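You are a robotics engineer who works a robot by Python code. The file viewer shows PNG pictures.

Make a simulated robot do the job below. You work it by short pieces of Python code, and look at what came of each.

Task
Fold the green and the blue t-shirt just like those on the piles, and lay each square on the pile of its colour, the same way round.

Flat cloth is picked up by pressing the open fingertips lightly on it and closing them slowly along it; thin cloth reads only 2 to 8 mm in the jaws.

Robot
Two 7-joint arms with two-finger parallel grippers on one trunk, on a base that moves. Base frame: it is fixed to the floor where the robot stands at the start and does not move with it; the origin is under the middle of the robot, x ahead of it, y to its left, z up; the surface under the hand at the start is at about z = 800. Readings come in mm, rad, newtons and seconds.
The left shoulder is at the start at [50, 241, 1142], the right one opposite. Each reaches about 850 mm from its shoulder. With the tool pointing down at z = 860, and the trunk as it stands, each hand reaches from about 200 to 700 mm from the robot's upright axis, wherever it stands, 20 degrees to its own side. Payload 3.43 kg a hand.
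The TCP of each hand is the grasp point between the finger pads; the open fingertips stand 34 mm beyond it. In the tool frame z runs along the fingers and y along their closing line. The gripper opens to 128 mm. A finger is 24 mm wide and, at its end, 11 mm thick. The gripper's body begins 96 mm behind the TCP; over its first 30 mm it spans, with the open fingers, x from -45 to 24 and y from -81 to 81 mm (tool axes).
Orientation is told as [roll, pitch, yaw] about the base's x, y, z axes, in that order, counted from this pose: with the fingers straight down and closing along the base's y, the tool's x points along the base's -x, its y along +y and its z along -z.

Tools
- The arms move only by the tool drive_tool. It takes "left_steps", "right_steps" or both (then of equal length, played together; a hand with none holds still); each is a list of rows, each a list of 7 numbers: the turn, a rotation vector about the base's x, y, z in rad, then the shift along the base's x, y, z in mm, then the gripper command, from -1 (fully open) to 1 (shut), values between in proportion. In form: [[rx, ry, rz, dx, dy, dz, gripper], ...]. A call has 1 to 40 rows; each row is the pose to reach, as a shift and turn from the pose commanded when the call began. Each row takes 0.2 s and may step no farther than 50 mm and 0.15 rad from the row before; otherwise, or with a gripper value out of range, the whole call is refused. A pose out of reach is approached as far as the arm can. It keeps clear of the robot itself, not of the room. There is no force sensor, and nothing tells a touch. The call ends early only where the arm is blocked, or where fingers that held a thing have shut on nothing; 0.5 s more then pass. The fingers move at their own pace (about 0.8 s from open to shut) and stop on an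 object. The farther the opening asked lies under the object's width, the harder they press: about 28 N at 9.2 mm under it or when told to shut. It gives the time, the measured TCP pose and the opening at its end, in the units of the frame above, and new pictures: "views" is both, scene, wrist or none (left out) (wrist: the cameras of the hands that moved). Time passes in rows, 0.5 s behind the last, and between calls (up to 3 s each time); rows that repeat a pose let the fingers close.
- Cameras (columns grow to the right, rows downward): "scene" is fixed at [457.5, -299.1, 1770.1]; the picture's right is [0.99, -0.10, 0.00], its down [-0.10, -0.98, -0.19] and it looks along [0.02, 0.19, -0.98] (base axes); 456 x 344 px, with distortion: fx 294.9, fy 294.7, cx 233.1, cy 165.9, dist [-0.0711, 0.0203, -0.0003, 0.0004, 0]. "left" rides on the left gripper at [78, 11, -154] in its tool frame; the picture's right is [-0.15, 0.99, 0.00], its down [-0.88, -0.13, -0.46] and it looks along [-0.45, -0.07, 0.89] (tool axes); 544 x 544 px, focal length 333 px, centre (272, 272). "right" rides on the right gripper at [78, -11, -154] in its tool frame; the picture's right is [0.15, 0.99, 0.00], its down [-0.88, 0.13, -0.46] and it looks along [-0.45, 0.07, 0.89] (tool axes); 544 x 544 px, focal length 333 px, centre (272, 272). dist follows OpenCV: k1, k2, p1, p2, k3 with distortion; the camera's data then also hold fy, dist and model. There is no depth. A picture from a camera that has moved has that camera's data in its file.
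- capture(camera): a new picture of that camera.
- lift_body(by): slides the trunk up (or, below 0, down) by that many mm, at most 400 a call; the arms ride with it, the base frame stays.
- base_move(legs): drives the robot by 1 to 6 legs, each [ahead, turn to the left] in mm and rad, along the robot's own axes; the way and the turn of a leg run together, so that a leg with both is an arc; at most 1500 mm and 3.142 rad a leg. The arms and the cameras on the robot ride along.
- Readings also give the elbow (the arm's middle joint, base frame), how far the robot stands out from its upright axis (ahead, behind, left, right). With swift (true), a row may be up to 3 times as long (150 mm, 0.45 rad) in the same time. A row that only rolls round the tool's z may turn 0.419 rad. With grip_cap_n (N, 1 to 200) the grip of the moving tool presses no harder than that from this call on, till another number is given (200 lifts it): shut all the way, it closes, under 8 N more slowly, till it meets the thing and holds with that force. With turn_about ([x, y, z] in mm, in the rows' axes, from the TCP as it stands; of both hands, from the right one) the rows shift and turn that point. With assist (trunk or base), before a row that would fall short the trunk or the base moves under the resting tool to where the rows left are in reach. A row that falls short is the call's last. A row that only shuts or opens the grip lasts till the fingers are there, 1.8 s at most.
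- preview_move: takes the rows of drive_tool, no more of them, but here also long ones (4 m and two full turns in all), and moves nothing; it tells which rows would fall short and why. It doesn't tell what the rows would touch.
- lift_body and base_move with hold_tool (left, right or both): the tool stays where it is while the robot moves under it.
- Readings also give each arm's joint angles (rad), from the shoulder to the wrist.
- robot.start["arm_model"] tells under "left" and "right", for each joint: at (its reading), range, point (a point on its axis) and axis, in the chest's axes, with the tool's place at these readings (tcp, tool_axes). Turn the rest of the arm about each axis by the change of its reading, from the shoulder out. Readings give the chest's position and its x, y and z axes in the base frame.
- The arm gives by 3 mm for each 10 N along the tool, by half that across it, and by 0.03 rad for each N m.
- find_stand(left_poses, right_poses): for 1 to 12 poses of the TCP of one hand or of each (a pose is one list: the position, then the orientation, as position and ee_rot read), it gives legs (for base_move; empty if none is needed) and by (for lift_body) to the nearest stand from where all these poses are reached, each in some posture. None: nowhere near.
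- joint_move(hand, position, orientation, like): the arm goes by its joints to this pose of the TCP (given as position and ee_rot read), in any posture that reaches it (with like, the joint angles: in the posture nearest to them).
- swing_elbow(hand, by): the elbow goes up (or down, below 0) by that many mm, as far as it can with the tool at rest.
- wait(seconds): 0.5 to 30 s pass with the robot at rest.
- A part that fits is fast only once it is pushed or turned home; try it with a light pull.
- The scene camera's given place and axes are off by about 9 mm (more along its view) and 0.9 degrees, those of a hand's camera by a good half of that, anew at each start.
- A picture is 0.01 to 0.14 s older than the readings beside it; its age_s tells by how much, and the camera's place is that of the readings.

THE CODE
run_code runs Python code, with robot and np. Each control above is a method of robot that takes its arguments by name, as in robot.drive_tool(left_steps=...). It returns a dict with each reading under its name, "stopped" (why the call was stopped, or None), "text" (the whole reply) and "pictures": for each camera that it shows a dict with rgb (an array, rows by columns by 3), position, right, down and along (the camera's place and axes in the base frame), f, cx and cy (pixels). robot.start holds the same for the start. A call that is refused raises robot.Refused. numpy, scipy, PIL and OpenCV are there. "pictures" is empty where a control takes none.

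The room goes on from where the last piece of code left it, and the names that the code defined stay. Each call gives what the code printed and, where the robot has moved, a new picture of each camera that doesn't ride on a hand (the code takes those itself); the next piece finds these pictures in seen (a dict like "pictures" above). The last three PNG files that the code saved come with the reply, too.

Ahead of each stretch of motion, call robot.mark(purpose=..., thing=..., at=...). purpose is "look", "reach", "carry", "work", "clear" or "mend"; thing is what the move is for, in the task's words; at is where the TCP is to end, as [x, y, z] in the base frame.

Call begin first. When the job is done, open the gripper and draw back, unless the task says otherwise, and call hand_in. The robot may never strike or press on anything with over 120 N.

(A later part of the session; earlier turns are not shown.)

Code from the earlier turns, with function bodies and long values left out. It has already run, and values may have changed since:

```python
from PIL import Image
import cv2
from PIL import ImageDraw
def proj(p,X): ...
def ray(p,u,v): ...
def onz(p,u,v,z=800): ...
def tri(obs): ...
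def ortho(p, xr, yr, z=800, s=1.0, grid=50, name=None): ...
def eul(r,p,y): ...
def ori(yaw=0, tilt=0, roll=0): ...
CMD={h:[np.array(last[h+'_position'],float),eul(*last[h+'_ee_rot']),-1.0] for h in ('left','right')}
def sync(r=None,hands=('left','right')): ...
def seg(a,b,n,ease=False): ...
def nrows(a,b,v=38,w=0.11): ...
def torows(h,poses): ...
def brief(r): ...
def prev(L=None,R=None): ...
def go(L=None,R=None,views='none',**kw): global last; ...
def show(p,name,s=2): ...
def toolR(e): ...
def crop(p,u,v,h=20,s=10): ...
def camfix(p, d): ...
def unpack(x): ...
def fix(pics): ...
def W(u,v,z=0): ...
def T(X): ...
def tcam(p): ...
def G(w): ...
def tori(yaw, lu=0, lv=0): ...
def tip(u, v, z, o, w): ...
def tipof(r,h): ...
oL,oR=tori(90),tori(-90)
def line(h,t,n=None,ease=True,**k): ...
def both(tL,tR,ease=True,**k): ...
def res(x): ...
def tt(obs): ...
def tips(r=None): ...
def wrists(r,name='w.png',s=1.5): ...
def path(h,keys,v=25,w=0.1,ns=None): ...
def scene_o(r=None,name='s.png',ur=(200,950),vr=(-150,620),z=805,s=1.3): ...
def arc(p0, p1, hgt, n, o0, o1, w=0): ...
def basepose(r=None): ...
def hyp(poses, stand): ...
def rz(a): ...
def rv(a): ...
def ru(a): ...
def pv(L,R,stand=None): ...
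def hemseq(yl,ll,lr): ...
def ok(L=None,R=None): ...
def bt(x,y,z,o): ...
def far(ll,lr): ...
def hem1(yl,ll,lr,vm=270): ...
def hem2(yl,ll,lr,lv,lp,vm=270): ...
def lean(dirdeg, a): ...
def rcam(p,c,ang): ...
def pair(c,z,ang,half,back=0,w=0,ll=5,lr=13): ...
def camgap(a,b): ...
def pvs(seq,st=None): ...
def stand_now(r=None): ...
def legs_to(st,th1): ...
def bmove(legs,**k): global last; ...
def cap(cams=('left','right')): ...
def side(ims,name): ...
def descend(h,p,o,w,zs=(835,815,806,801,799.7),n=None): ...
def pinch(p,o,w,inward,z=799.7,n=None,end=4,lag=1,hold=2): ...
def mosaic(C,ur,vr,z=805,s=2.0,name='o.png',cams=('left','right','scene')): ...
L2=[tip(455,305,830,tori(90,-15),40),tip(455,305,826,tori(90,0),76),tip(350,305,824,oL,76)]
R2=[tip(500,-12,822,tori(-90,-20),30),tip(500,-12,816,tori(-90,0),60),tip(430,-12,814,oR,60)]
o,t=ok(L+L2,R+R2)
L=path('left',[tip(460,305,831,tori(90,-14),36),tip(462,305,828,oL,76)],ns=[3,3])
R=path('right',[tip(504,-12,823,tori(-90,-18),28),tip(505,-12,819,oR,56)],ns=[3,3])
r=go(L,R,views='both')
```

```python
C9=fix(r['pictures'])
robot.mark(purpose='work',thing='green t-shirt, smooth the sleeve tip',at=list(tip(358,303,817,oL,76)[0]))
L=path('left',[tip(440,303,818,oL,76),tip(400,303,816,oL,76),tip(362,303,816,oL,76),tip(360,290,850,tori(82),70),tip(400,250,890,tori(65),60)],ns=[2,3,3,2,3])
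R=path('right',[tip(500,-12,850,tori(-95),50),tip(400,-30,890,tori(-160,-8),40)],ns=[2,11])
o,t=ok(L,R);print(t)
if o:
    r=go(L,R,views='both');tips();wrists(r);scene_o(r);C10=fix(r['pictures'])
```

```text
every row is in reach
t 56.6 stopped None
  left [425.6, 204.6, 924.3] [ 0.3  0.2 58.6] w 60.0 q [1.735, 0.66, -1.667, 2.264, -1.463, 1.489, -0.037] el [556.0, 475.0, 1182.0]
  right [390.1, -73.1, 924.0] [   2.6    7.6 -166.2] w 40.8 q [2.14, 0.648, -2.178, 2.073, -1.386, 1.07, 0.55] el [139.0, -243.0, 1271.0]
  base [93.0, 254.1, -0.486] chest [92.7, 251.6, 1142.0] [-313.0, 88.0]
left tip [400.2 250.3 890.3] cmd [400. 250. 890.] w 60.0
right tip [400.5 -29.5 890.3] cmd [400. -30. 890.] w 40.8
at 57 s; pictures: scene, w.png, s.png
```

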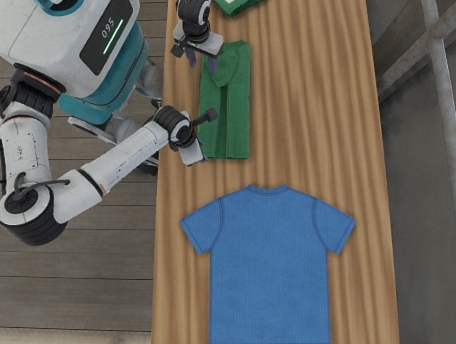

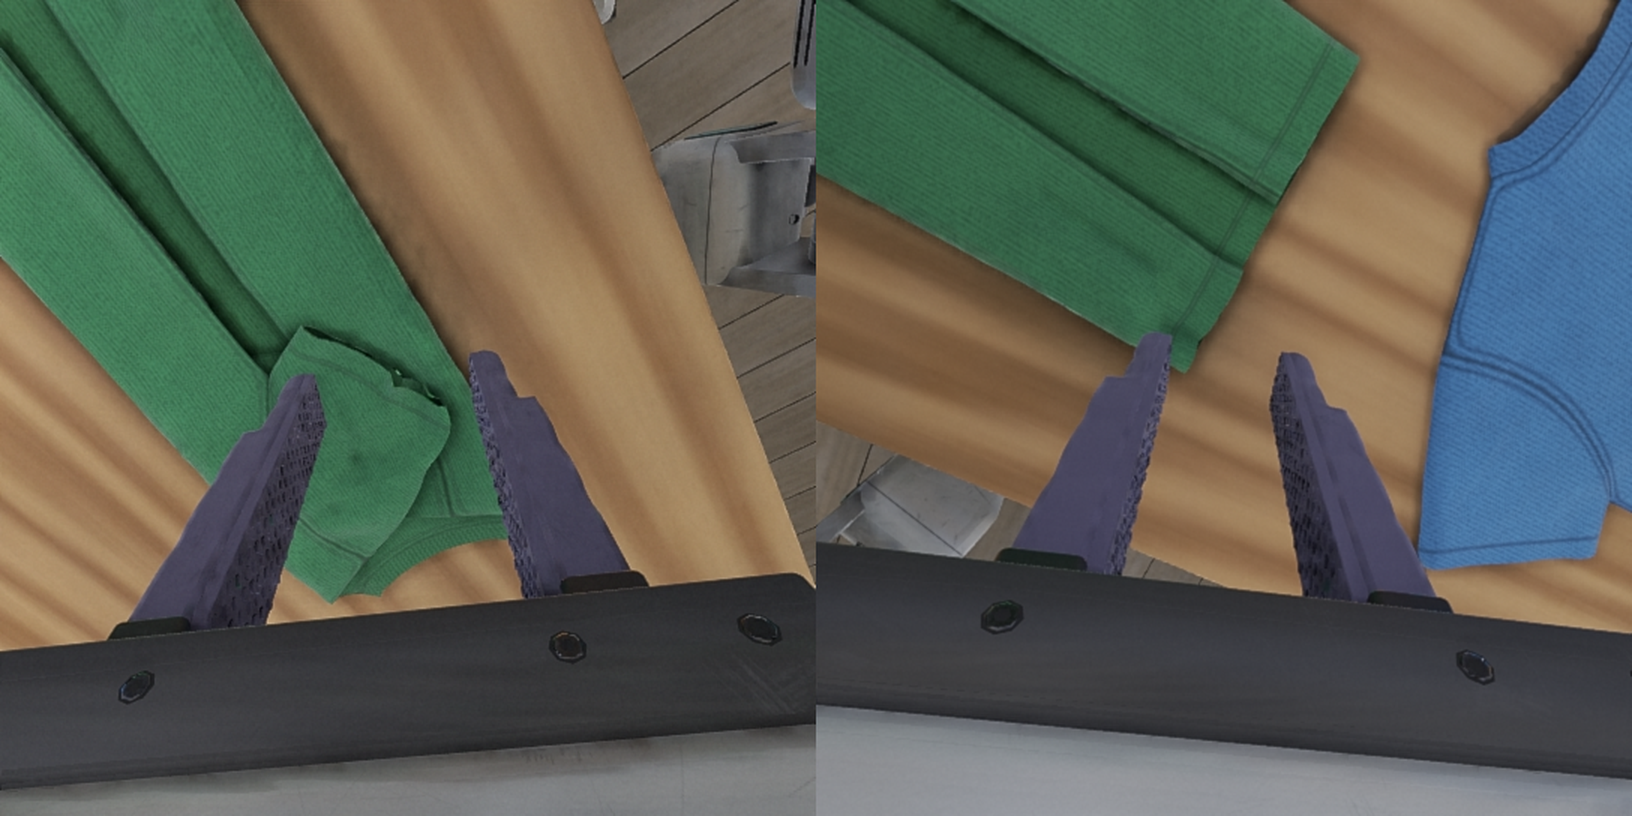

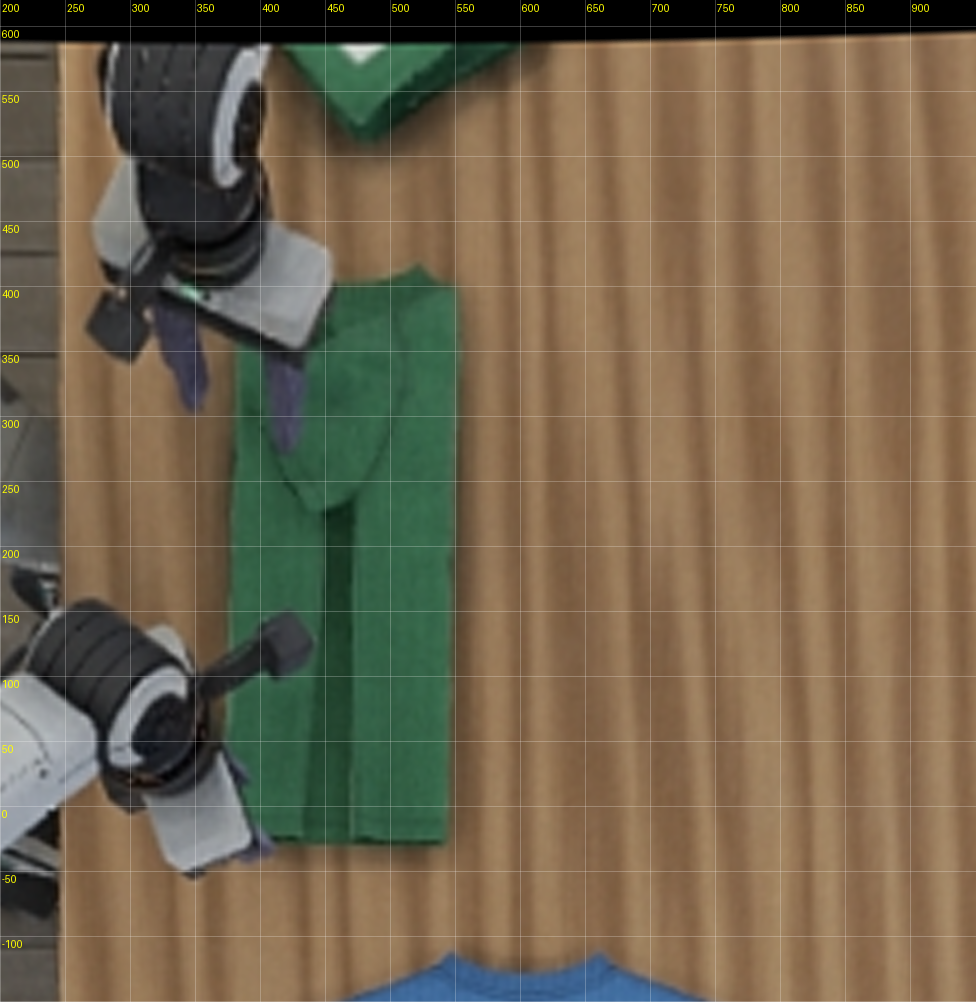

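```python
mosaic(C10,(340,600),(-60,450),z=807,s=2.4,cams=('left','right'))
```

```text
at 57 s; pictures: o.png
```

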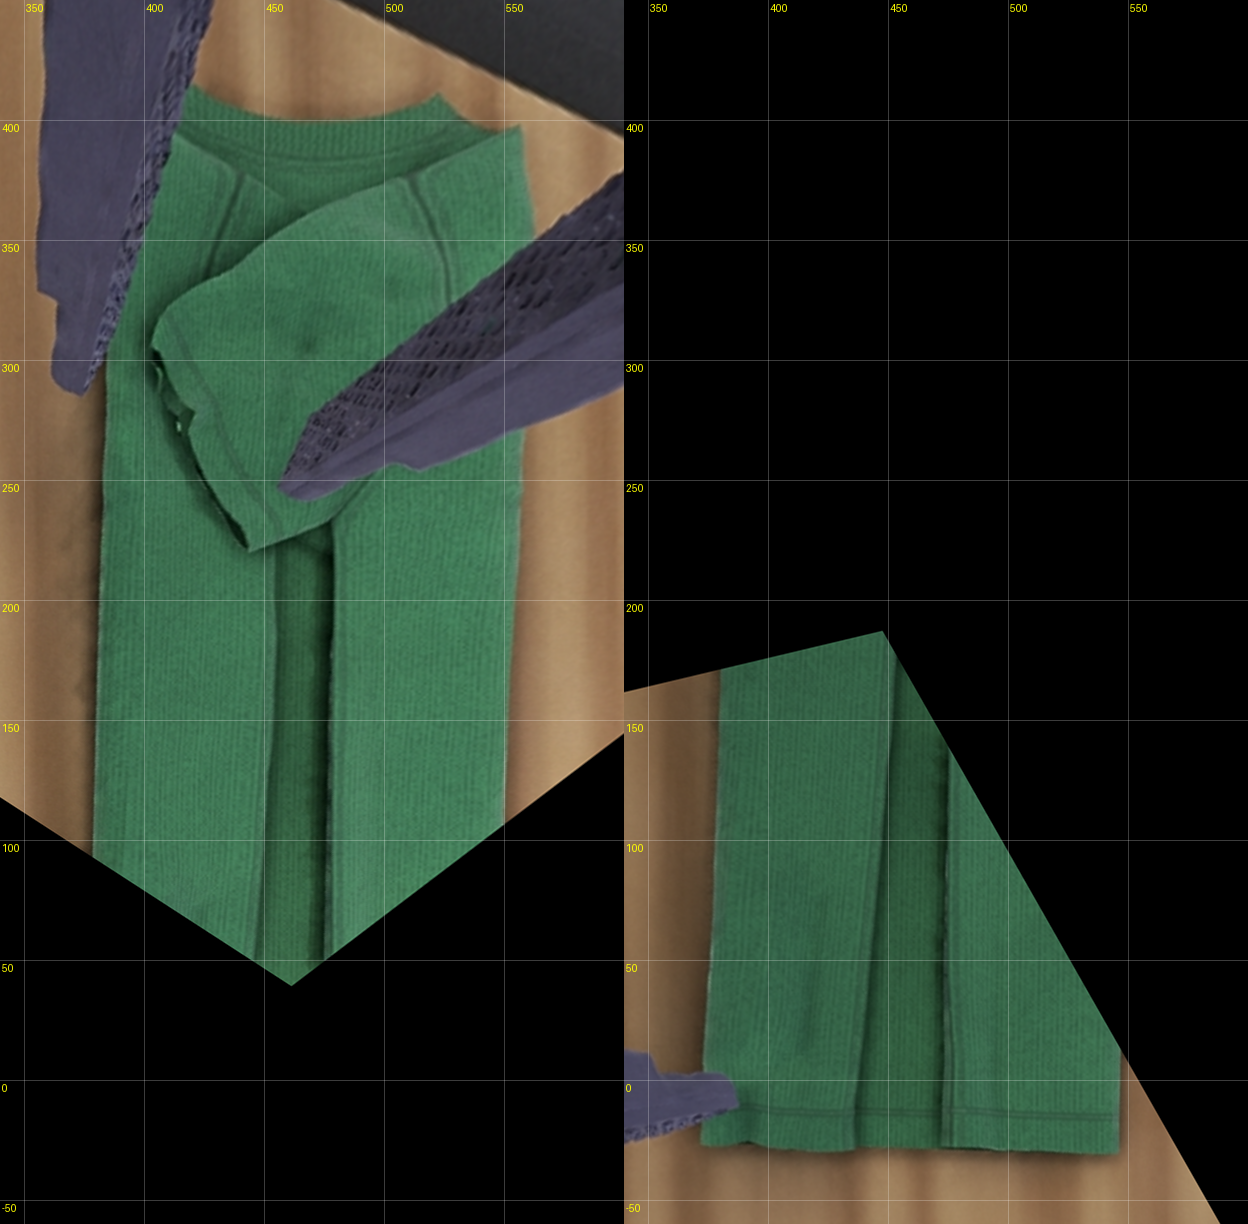

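```python
def pair(c,z,ang,half,back=0,w=0,ll=6,lr=14,dz=1.6):
    n=np.array([np.cos(np.radians(ang)),np.sin(np.radians(ang))]);c=np.array(c,float)
    oL_=lean(ang+90,back)*lean(ang,ll)*tori(ang);oR_=lean(ang+90,back)*lean(ang+180,lr)*tori(-180+ang)
    return tip(*(c+half*n),z,oL_,w),tip(*(c-half*n),z+dz,oR_,w)
def unz(seq): return [s[0] for s in seq],[s[1] for s in seq]
A=-1.7;HH=71;c0=np.array([460.5,-1.])
hov=pair(c0,850,A,HH,w=40)
mid=tip(545,110,885,lean(A,4)*tori(22),46)
L=seg(CMD['left'],mid,8)+seg(mid,hov[0],5);R=seg(CMD['right'],hov[1],8,True)+[hov[1]]*5
l,rr=unz([pair(c0,z,A,HH,w=40) for z in (832,818,810,805,802.5)]);L+=l;R+=rr
print([round(camgap(a,b)) for a,b in zip(L,R)])
o,t=ok(L,R);print(t)
if o:
    robot.mark(purpose='reach',thing='green t-shirt, hem corners',at=list(L[-1][0]))
    r=go(L,R,views='both');tips();wrists(r)
```

```text
[178, 161, 143, 128, 115, 106, 102, 104, 89, 75, 64, 56, 54, 54, 54, 54, 54, 54]
every row is in reach
t 60.8 stopped None
  left [532.0, -62.0, 839.3] [-0.1  6.1 -8.1] w 40.0 q [1.466, -0.248, -1.66, 0.579, -1.475, 1.491, -1.97] el [465.0, 218.0, 1109.0]
  right [379.2, -40.1, 837.8] [ -0.1  14.1 172.1] w 39.6 q [1.895, 0.597, -2.208, 2.201, -1.881, 0.972, 1.319] el [173.0, -247.0, 1216.0]
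  base [93.0, 254.1, -0.486] chest [92.1, 252.0, 1142.0] [-313.0, 88.0]
left tip [532.   -2.9 805.5] cmd [531.5  -3.1 802.5] w 40.0
right tip [389.6   1.8 804.8] cmd [389.5   1.1 804.1] w 39.6
at 61 s; pictures: scene, w.png
```

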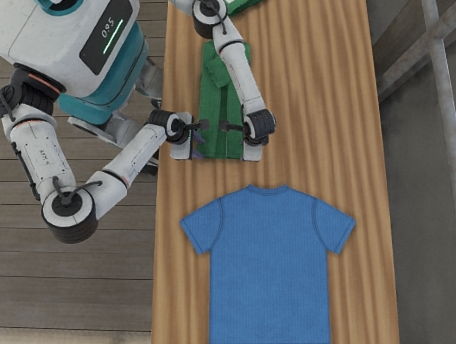

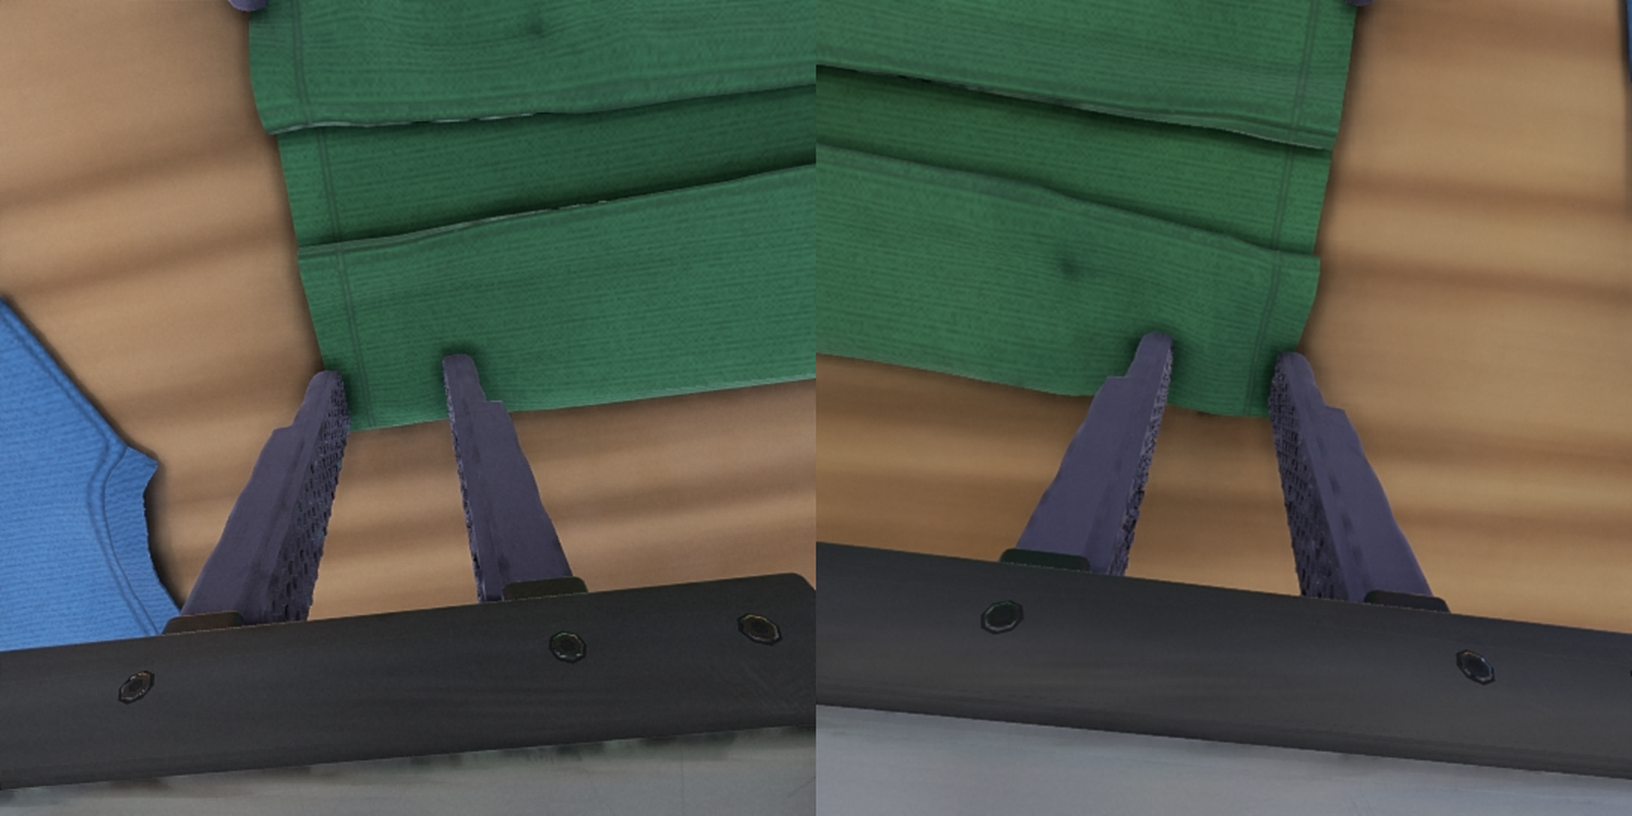

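```python
def pinch2(h,inward,w,z,**k):
    o=CMD[h][1];p=T(CMD[h][0]-o.apply([0,0,34]))
    return pinch(p,o,w,inward,z=z,**k)
robot.mark(purpose='work',thing='green t-shirt, pinch the hem',at=list(CMD['left'][0]))
L=pinch2('left',(0.03,1),40,802.5);R=pinch2('right',(0.03,1),40,801.8)
r=go([CMD['left']]+L,[[R[0][0],R[0][1],G(40)]]+R,views='both');tips();wrists(r)
```

```text
t 64.3 stopped None
  left [533.6, -45.5, 839.2] [-0.3  5.8 -8.1] w 8.8 q [1.475, -0.145, -1.663, 0.756, -1.48, 1.475, -1.899] el [487.0, 242.0, 1111.0]
  right [382.6, -23.9, 837.3] [  0.3  14.  172.2] w 4.0 q [1.878, 0.541, -2.18, 2.194, -1.883, 0.998, 1.372] el [189.0, -238.0, 1214.0]
  base [93.0, 254.1, -0.486] chest [92.1, 251.8, 1141.9] [-313.0, 88.0]
left tip [531.9  13.6 805.4] cmd [532.   14.9 802.5] w 8.8
right tip [391.1  18.1 804.3] cmd [390.1  19.1 801.8] w 4.0
at 64 s; pictures: scene, w.png
```

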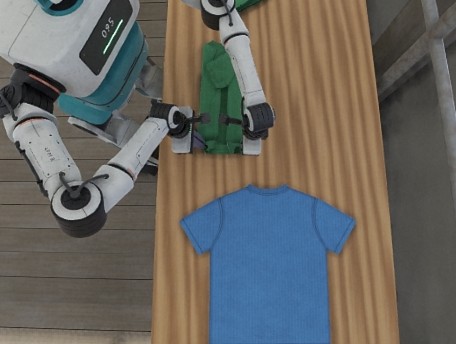

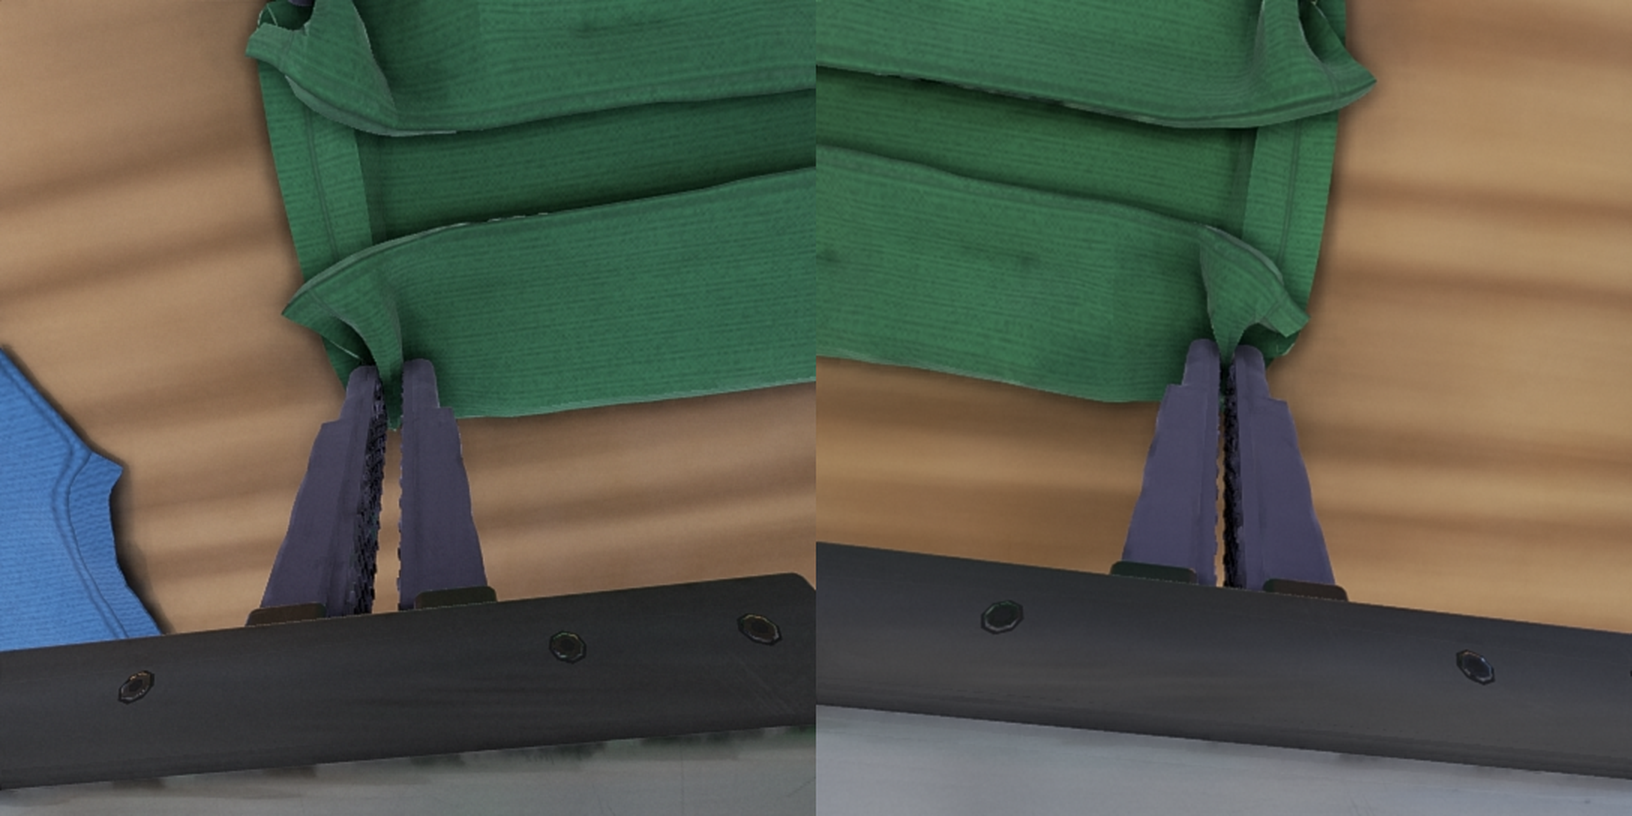

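```python
def hemarc(c0,c1,z0,z1,hgt,ts,A,HH,back1):
    out=[]
    for t in ts:
        a=np.pi*t;c=(1-np.cos(a))/2
        out.append(pair(np.array(c0)+(np.array(c1)-c0)*c,z0+(z1-z0)*c+hgt*np.sin(a),A,HH,back1*max(0,(t-0.5)*2),dz=0))
    return out
c0=np.array([461.,17]);c1=np.array([471.,352])
ts=np.linspace(0,1,21)[1:]
S=hemarc(c0,c1,804,836,135,ts,A,HH,20)
K=11
print(T(S[K-1][0][0]))
pvs(S[:K])
rel=[pair((471,354),838,A,HH,10,36),pair((471,356),836,A,HH,0,70),pair((473,440),826,A,HH,0,70),pair((470,400),890,A,HH,0,50),pair((466,215),860,A,HH,0,44),pair((466,200),800,A,HH,0,44)]
s=stand_now()
for hd in (4,7,10):
    print(hd);pvs(S[K-1:]+rel,(s[0],s[1],hd))
```

```text
[541.338 209.671 989.634]
every row is in reach
4
right hand would fall short: row 10 (row 10: the arm would meet the robot's body; short by 11.0 mm and 0.017 rad; another posture of the arm reaches the last pose; with assist the robot looks for a place from which the rows are in reach)
7
every row is in reach
10
left hand would fall short: row 16 (row 16: the arm would meet the robot's body; short by 48.0 mm and 0.0 rad; no clear posture reaches the last pose from here; it does with the tool turned by [-0.209, 0.157, 0.035] rad about the base axes; with assist the robot looks for a place from which the rows are in reach)
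at 64 s; pictures: scene
```

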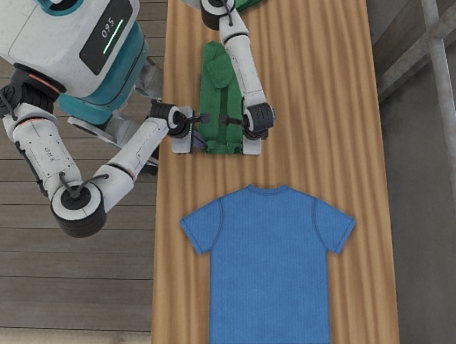

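```python
K=12
L,R=unz(S[:K]);o,t=ok(L,R);print(t)
if o:
    robot.mark(purpose='work',thing='green t-shirt, fold the hem up to the collar',at=list(S[-1][0][0]))
    r=go(L,R,views='both');tips();wrists(r);scene_o(r);
```

```text
every row is in reach
t 67.3 stopped None
  left [565.7, 174.8, 987.3] [-4.1  6.2 -8.5] w 5.6 q [1.714, 0.688, -1.511, 1.696, -1.319, 1.656, -1.763] el [556.0, 483.0, 1178.0]
  right [412.4, 196.8, 986.2] [  3.8  14.1 172.8] w 4.0 q [2.164, -0.124, -1.731, 1.852, -1.299, 1.267, 1.559] el [275.0, -54.0, 1309.0]
  base [93.0, 254.1, -0.486] chest [92.7, 251.2, 1141.1] [-313.0, 88.0]
left tip [539.2 233.8 953.6] cmd [538.5 234.2 953.3] w 5.6
right tip [396.4 238.7 953.3] cmd [396.6 238.4 953.3] w 4.0
at 67 s; pictures: scene, w.png, s.png
```

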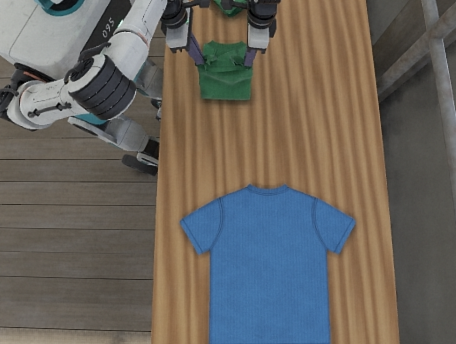

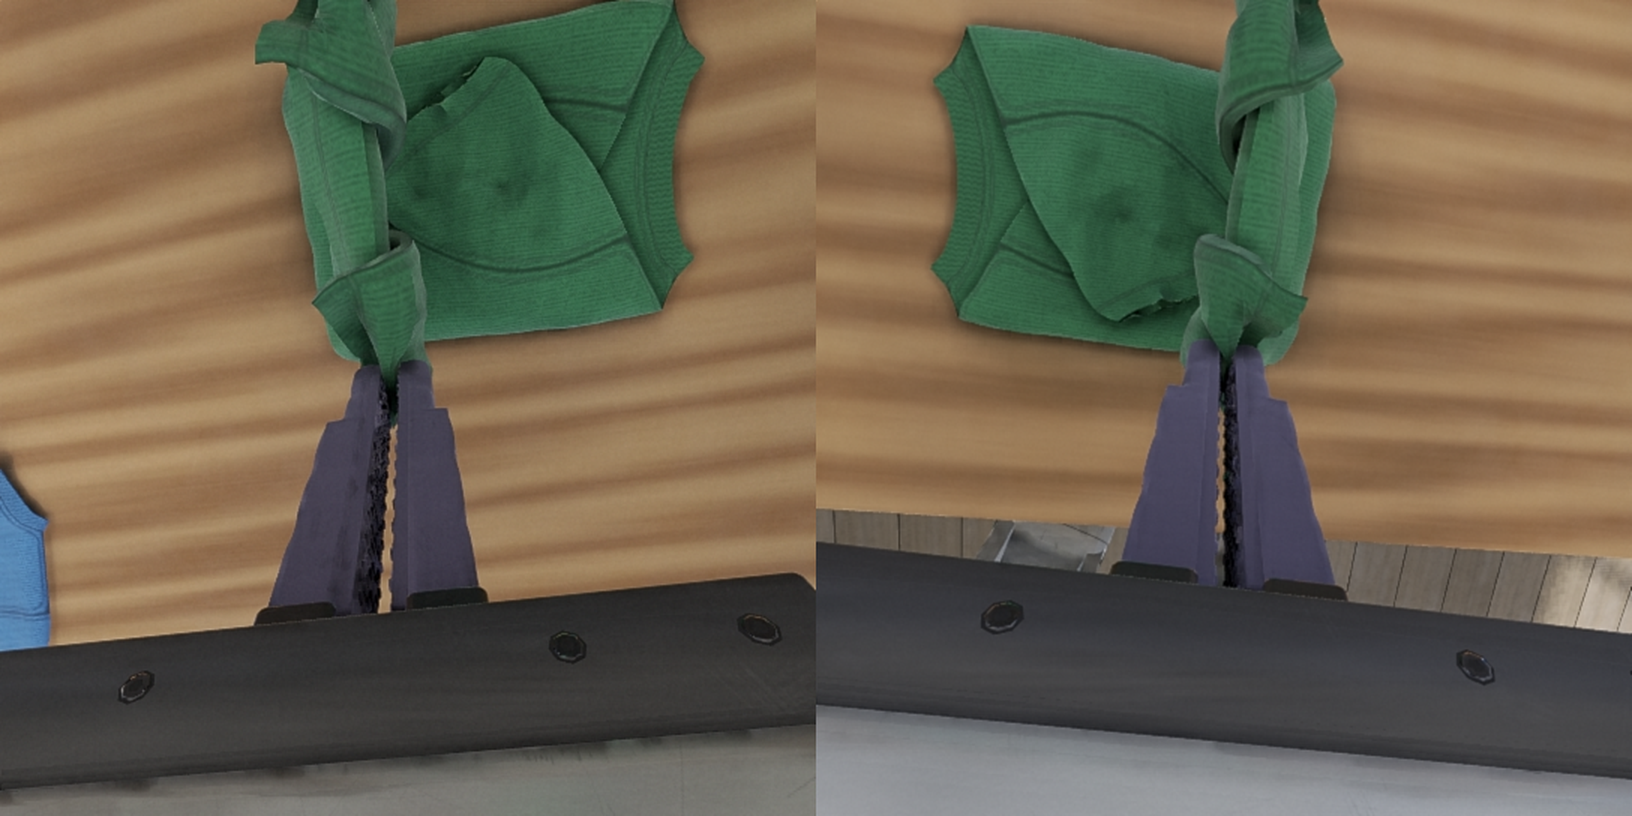

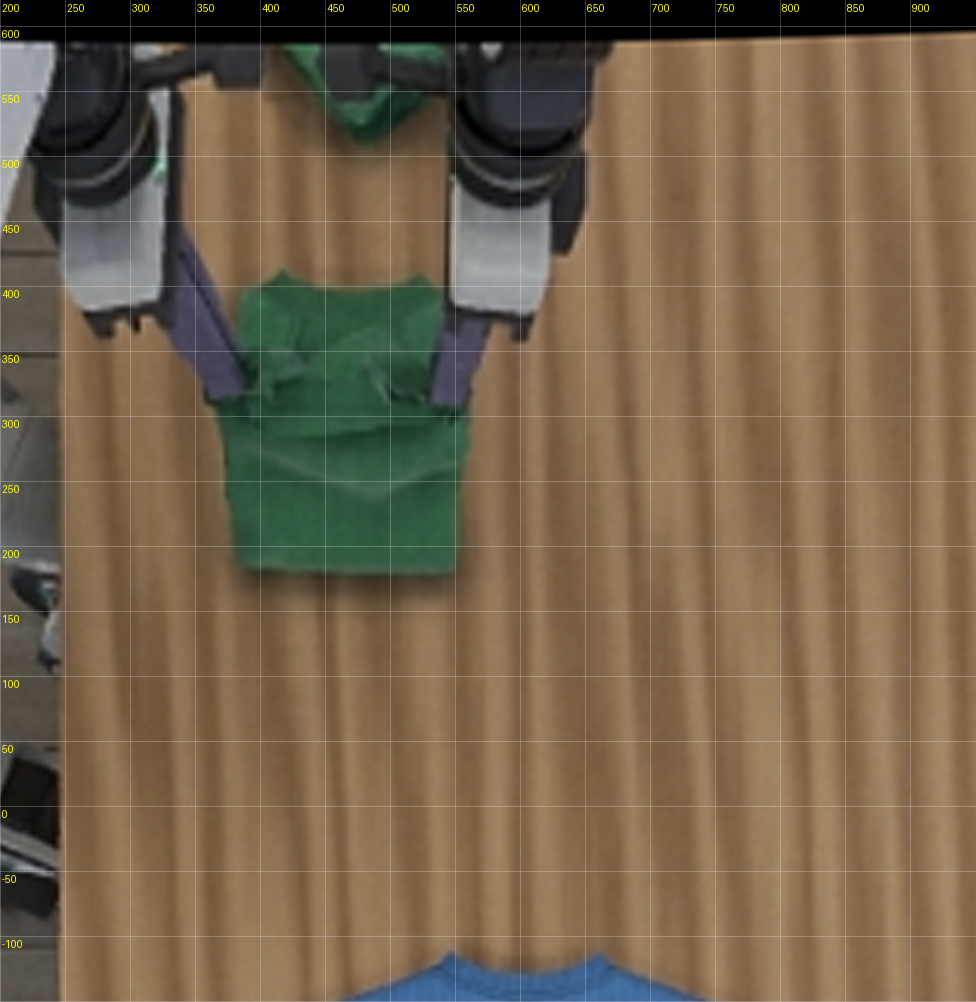

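```python
r=bmove([[0,float(np.radians(6-stand_now()[2]))]],hold_tool='both');tips()
C11=cap(('left','right','scene'))
mosaic(C11,(340,600),(120,450),z=804,s=2)
```

```text
t 75.4 stopped None
  left [565.2, 172.6, 986.9] [-3.9  6.2 -8.9] w 5.6 q [1.714, -0.065, -1.517, 1.051, -1.339, 1.681, -2.138] el [450.0, 447.0, 1186.0]
  right [412.5, 195.0, 985.8] [  4.   14.1 173. ] w 3.6 q [2.265, 0.269, -1.874, 2.204, -1.272, 1.278, 1.911] el [376.0, -58.0, 1331.0]
  base [90.7, 252.1, -0.015] chest [92.7, 251.5, 1141.2] [-312.0, 89.0]
stand [ 62.3 260.6   5.5]
left tip [539.  231.8 953.2] cmd [539.  231.8 953.2] w 5.6
right tip [396.7 236.8 952.9] cmd [396.7 236.8 952.9] w 3.6
at 75 s; pictures: scene, o.png
```

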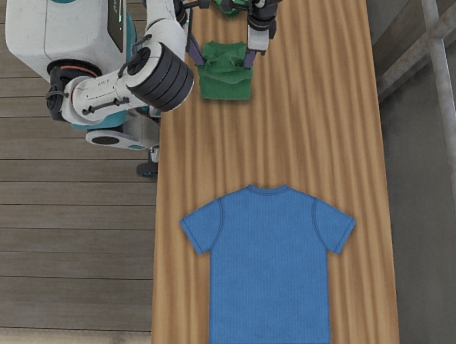

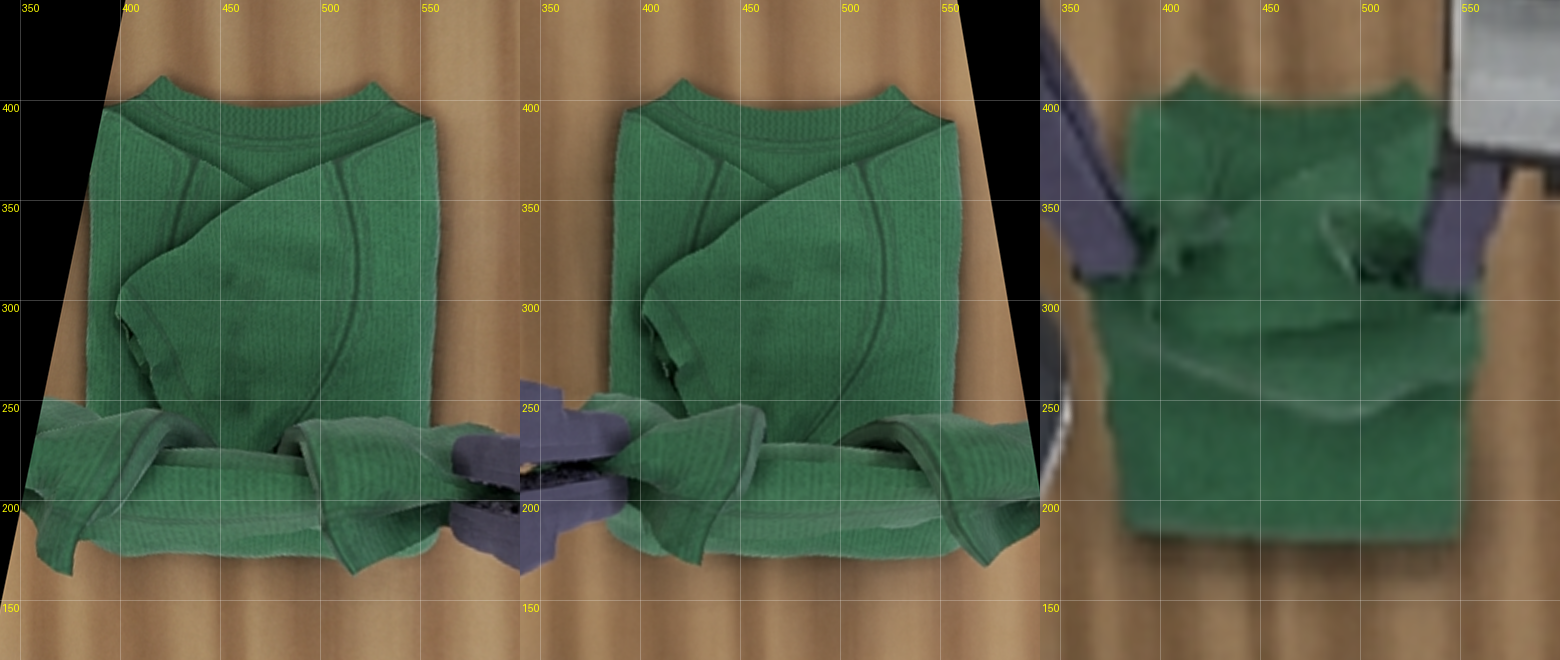

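```python
c1=np.array([471.,347])
S=hemarc(c0,c1,804,836,135,ts,A,HH,20)
L,R=unz(S[K:]);o,t=ok(L,R);print(t)
if o:
    r=go(L,R,views='both');tips();wrists(r);C12=fix(r['pictures']);mosaic(C12,(340,600),(120,450),z=812,s=2)
```

```text
every row is in reach
t 78.2 stopped None
  left [581.2, 294.1, 868.0] [-19.9   5.4  -9.9] w 5.6 q [1.408, 0.459, -1.496, 1.424, -1.403, 1.368, -2.356] el [431.0, 607.0, 1097.0]
  right [429.1, 315.4, 866.5] [ 20.7  13.2 176.6] w 3.6 q [1.663, -0.302, -1.831, 1.539, -1.576, 1.7, 1.909] el [430.0, 116.0, 1163.0]
  base [90.7, 252.1, -0.015] chest [92.6, 251.5, 1141.9] [-312.0, 89.0]
left tip [541.5 345.1 836.2] cmd [542.  344.9 836. ] w 5.6
right tip [399.5 349.2 835.5] cmd [400.  349.1 836. ] w 3.6
at 78 s; pictures: scene, w.png, o.png
```

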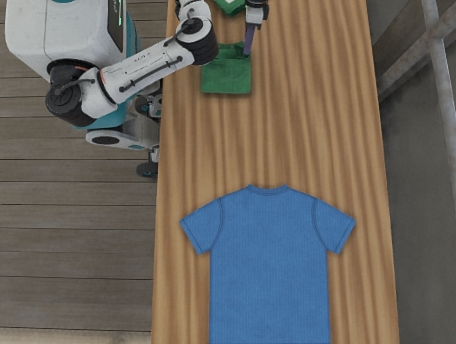

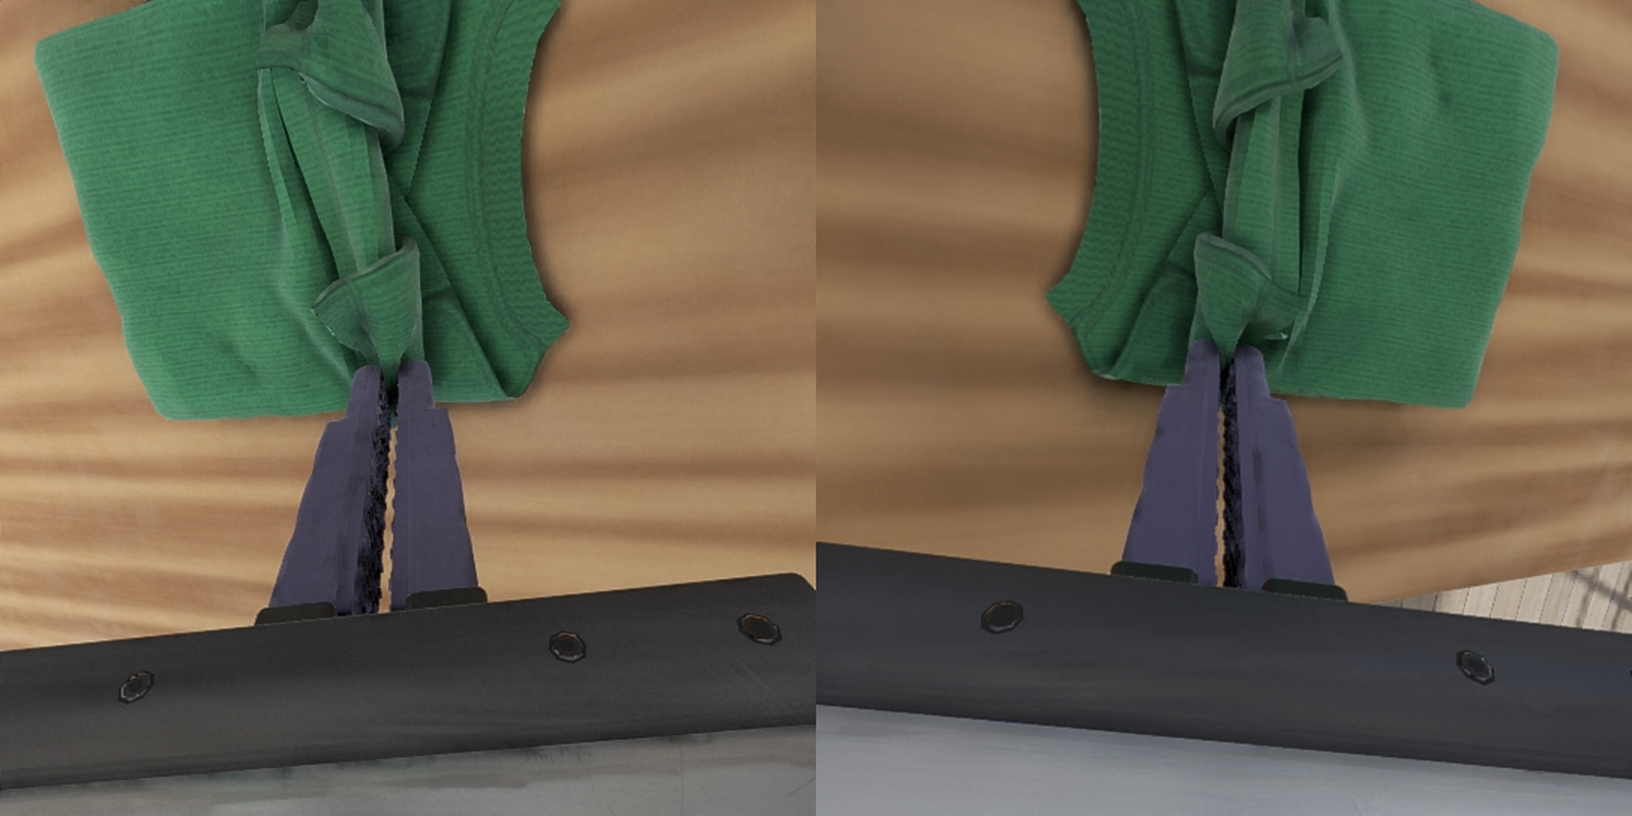

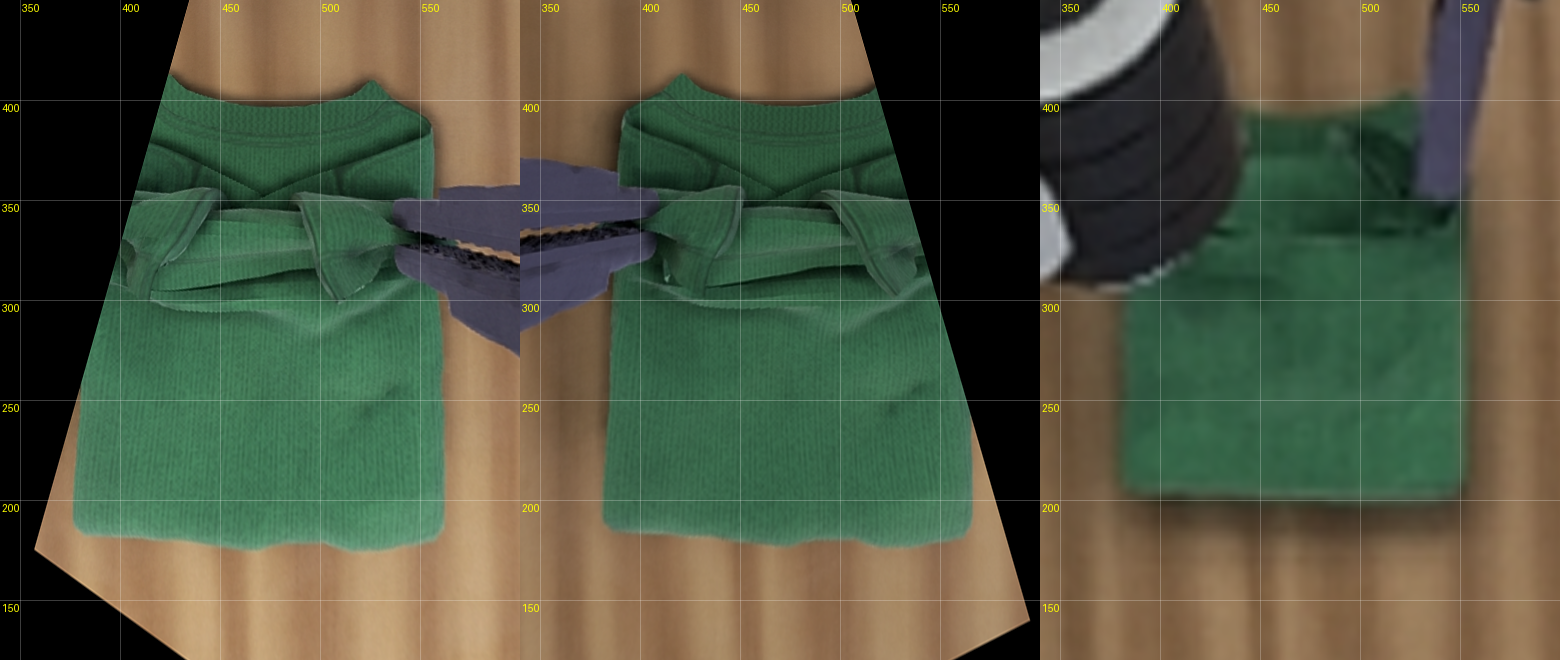

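```python
def pseq(keys,ns):
    L=path('left',[k[0] for k in keys],ns=ns);R=path('right',[k[1] for k in keys],ns=ns);return L,R
robot.mark(purpose='clear',thing='green t-shirt, hem',at=list(pair((471,345),834,A,HH)[0][0]))
L,R=pseq([pair((471,348),839,A,HH,12,36,dz=0),pair((471,340),834,A,HH,0,76,dz=0)],[3,3])
o,t=ok(L,R);print(t)
if o:
    r=go(L,R,views='both');tips();wrists(r);C13=fix(r['pictures']);mosaic(C13,(340,600),(120,450),z=820,s=2)
```

```text
every row is in reach
t 80.0 stopped None
  left [579.2, 275.9, 867.8] [-0.1  5.9 -7.9] w 76.0 q [1.522, 0.211, -1.627, 1.311, -1.513, 1.55, -2.168] el [454.0, 533.0, 1126.0]
  right [427.2, 297.4, 866.9] [  0.2  13.9 171.8] w 76.0 q [1.662, 0.002, -1.789, 1.936, -1.777, 1.456, 2.089] el [448.0, 24.0, 1166.0]
  base [90.7, 252.2, -0.015] chest [92.8, 251.9, 1141.8] [-312.0, 89.0]
left tip [541.7 338.1 834. ] cmd [542.  337.9 834. ] w 76.0
right tip [400.  342.3 833.9] cmd [400.  342.1 834. ] w 76.0
at 80 s; pictures: scene, w.png, o.png
```

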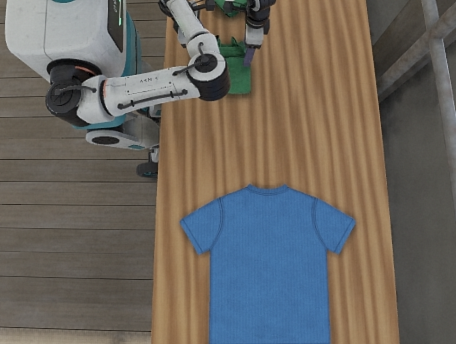

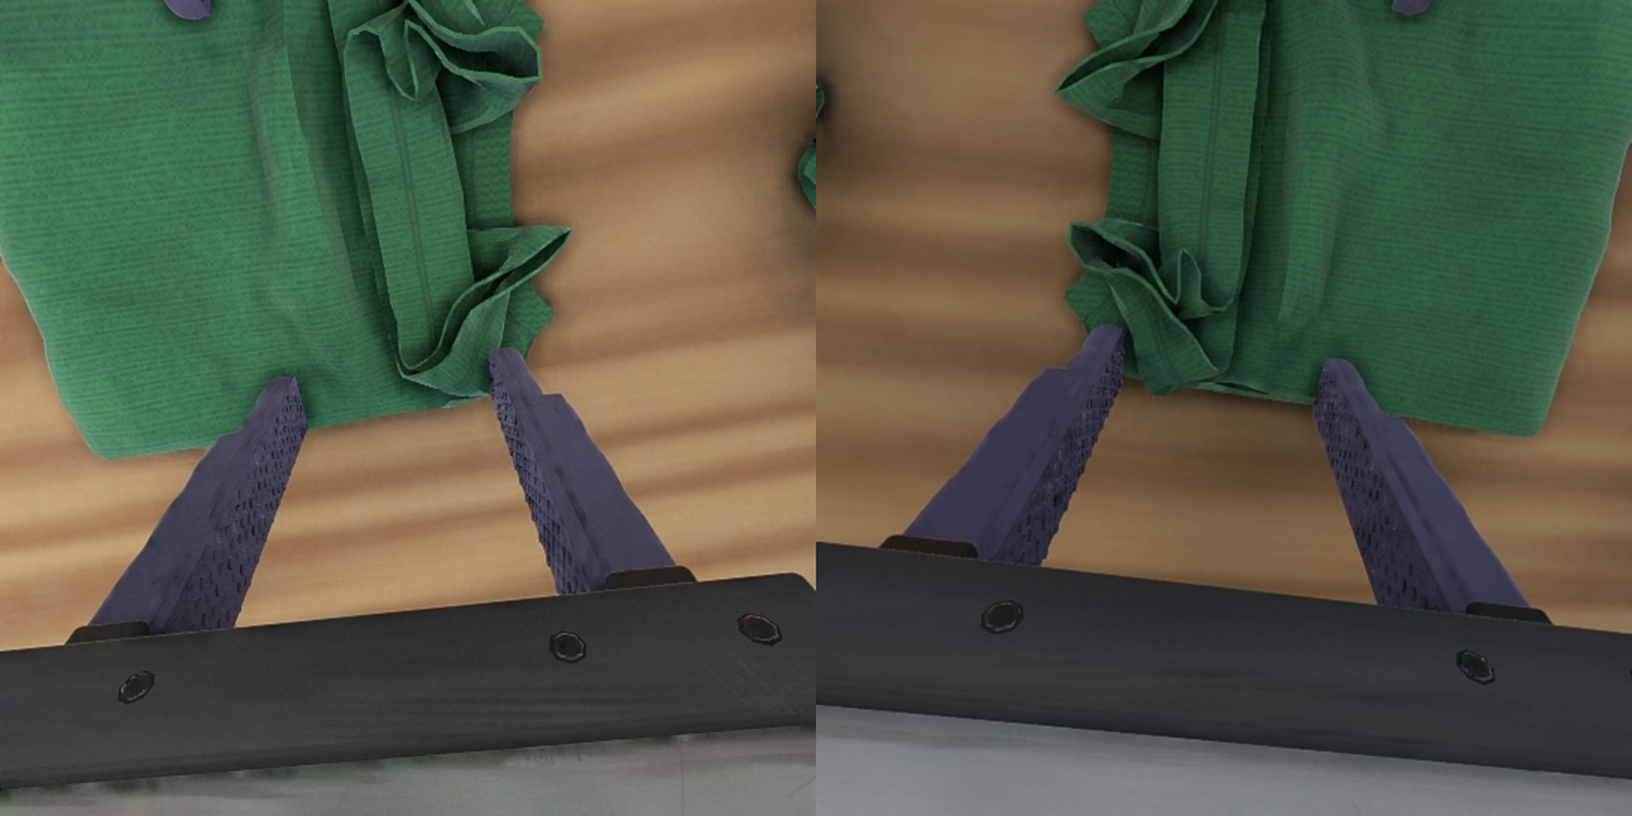

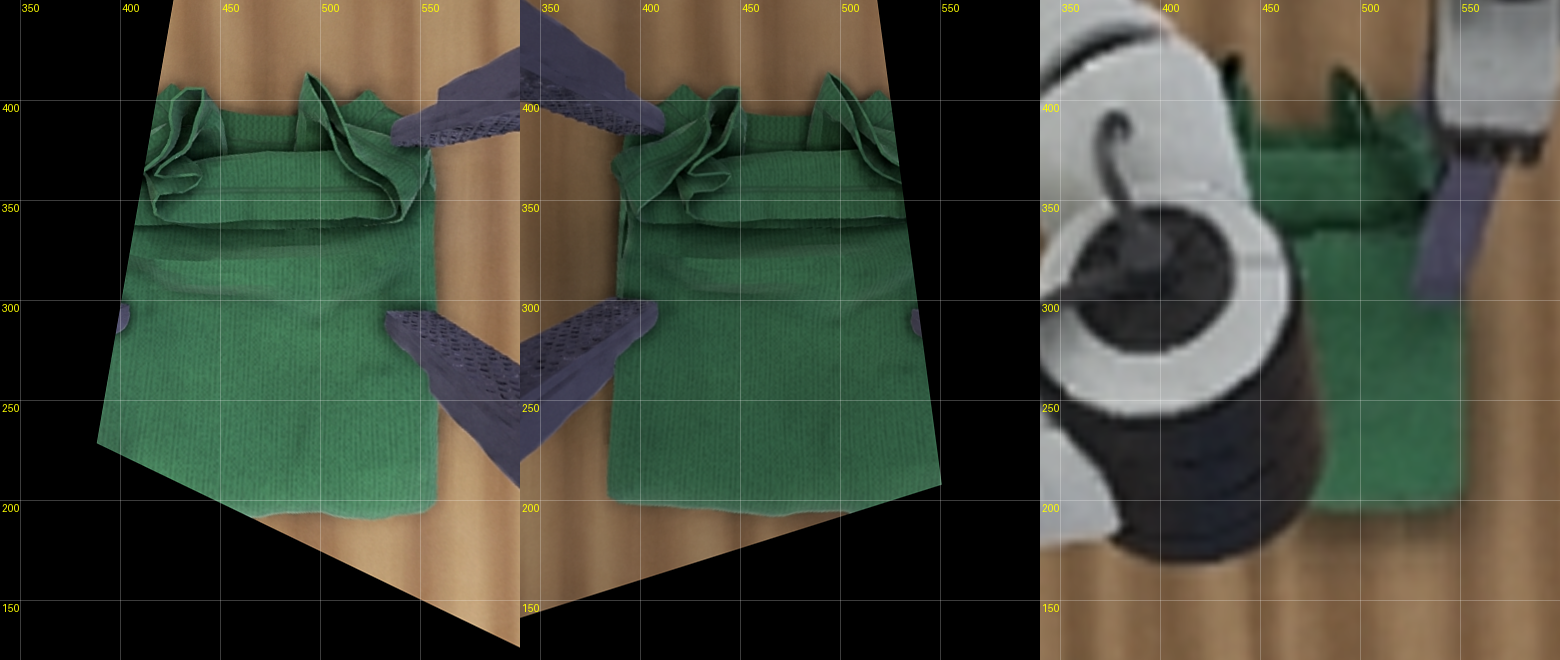

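```python
def heightmap(p1,p2,ur,vr,zs=np.arange(798,865,1.0),s=1.5,win=13):
    cs=[]
    for z in zs:
        a=ortho(tcam(p1),ur,vr,z=z,s=s,grid=0)[1];b=ortho(tcam(p2),ur,vr,z=z,s=s,grid=0)[1]
        def f(x):
            g=np.log(x[...,1].astype(np.float32)+5);return cv2.GaussianBlur(g,(0,0),0.8)-cv2.GaussianBlur(g,(0,0),5)
        a=f(a);b=f(b);k=lambda x:cv2.GaussianBlur(x,(0,0),win/3)
        cs.append(k(a*b)/np.sqrt(k(a*a)*k(b*b)+1e-12))
    cs=np.array(cs);return zs[cs.argmax(0)],cs.max(0)
def showh(H,Q,ur,vr,s=1.5,lo=800,hi=850,q=0.6,up=3,step=20):
    im=cv2.applyColorMap(np.uint8(np.clip((H-lo)/(hi-lo),0,1)*255),cv2.COLORMAP_JET)[...,::-1].copy();im[Q<q]=0
    im=cv2.resize(im,None,fx=up,fy=up,interpolation=cv2.INTER_NEAREST);I=Image.fromarray(im);Dr=ImageDraw.Draw(I)
    for u in range(ur[0]+10,ur[1],step):
        for v in range(vr[0]+10,vr[1],step//2):
            i,j=int((vr[1]-v)*s),int((u-ur[0])*s)
            if Q[i,j]>q: Dr.text((j*up-8,i*up-5),str(int(H[i,j]-800)),fill=(255,255,255))
    for u in range(ur[0]+10,ur[1],step): Dr.text(((u-ur[0])*s*up-8,0),str(u),fill=(255,255,0))
    for v in range(vr[0]+10,vr[1],step): Dr.text((0,(vr[1]-v)*s*up-5),str(v),fill=(255,255,0))
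    return I
ur,vr=(370,580),(180,430)
H,Q=heightmap(C13['left'],C13['right'],ur,vr)
showh(H,Q,ur,vr).save('h.png')
for nm,a,b in [('flap tip far',(570,230),(1058,92)),('hem near corner',(347,36),(1229,372))]:
    X,e=tri([(C13['left'],a[0]/1.5,a[1]/1.5),(C13['right'],(b[0]-816)/1.5,b[1]/1.5)]);print(nm,T(X),e)
```

```text
flap tip far [493.378 412.516 822.223] [array([-0.9,  0.2]), array([-0.9, -0.2])]
hem near corner [377.005 331.309 685.485] [array([-2.2,  0.4]), array([-1.8, -0.3])]
at 80 s; pictures: h.png
```

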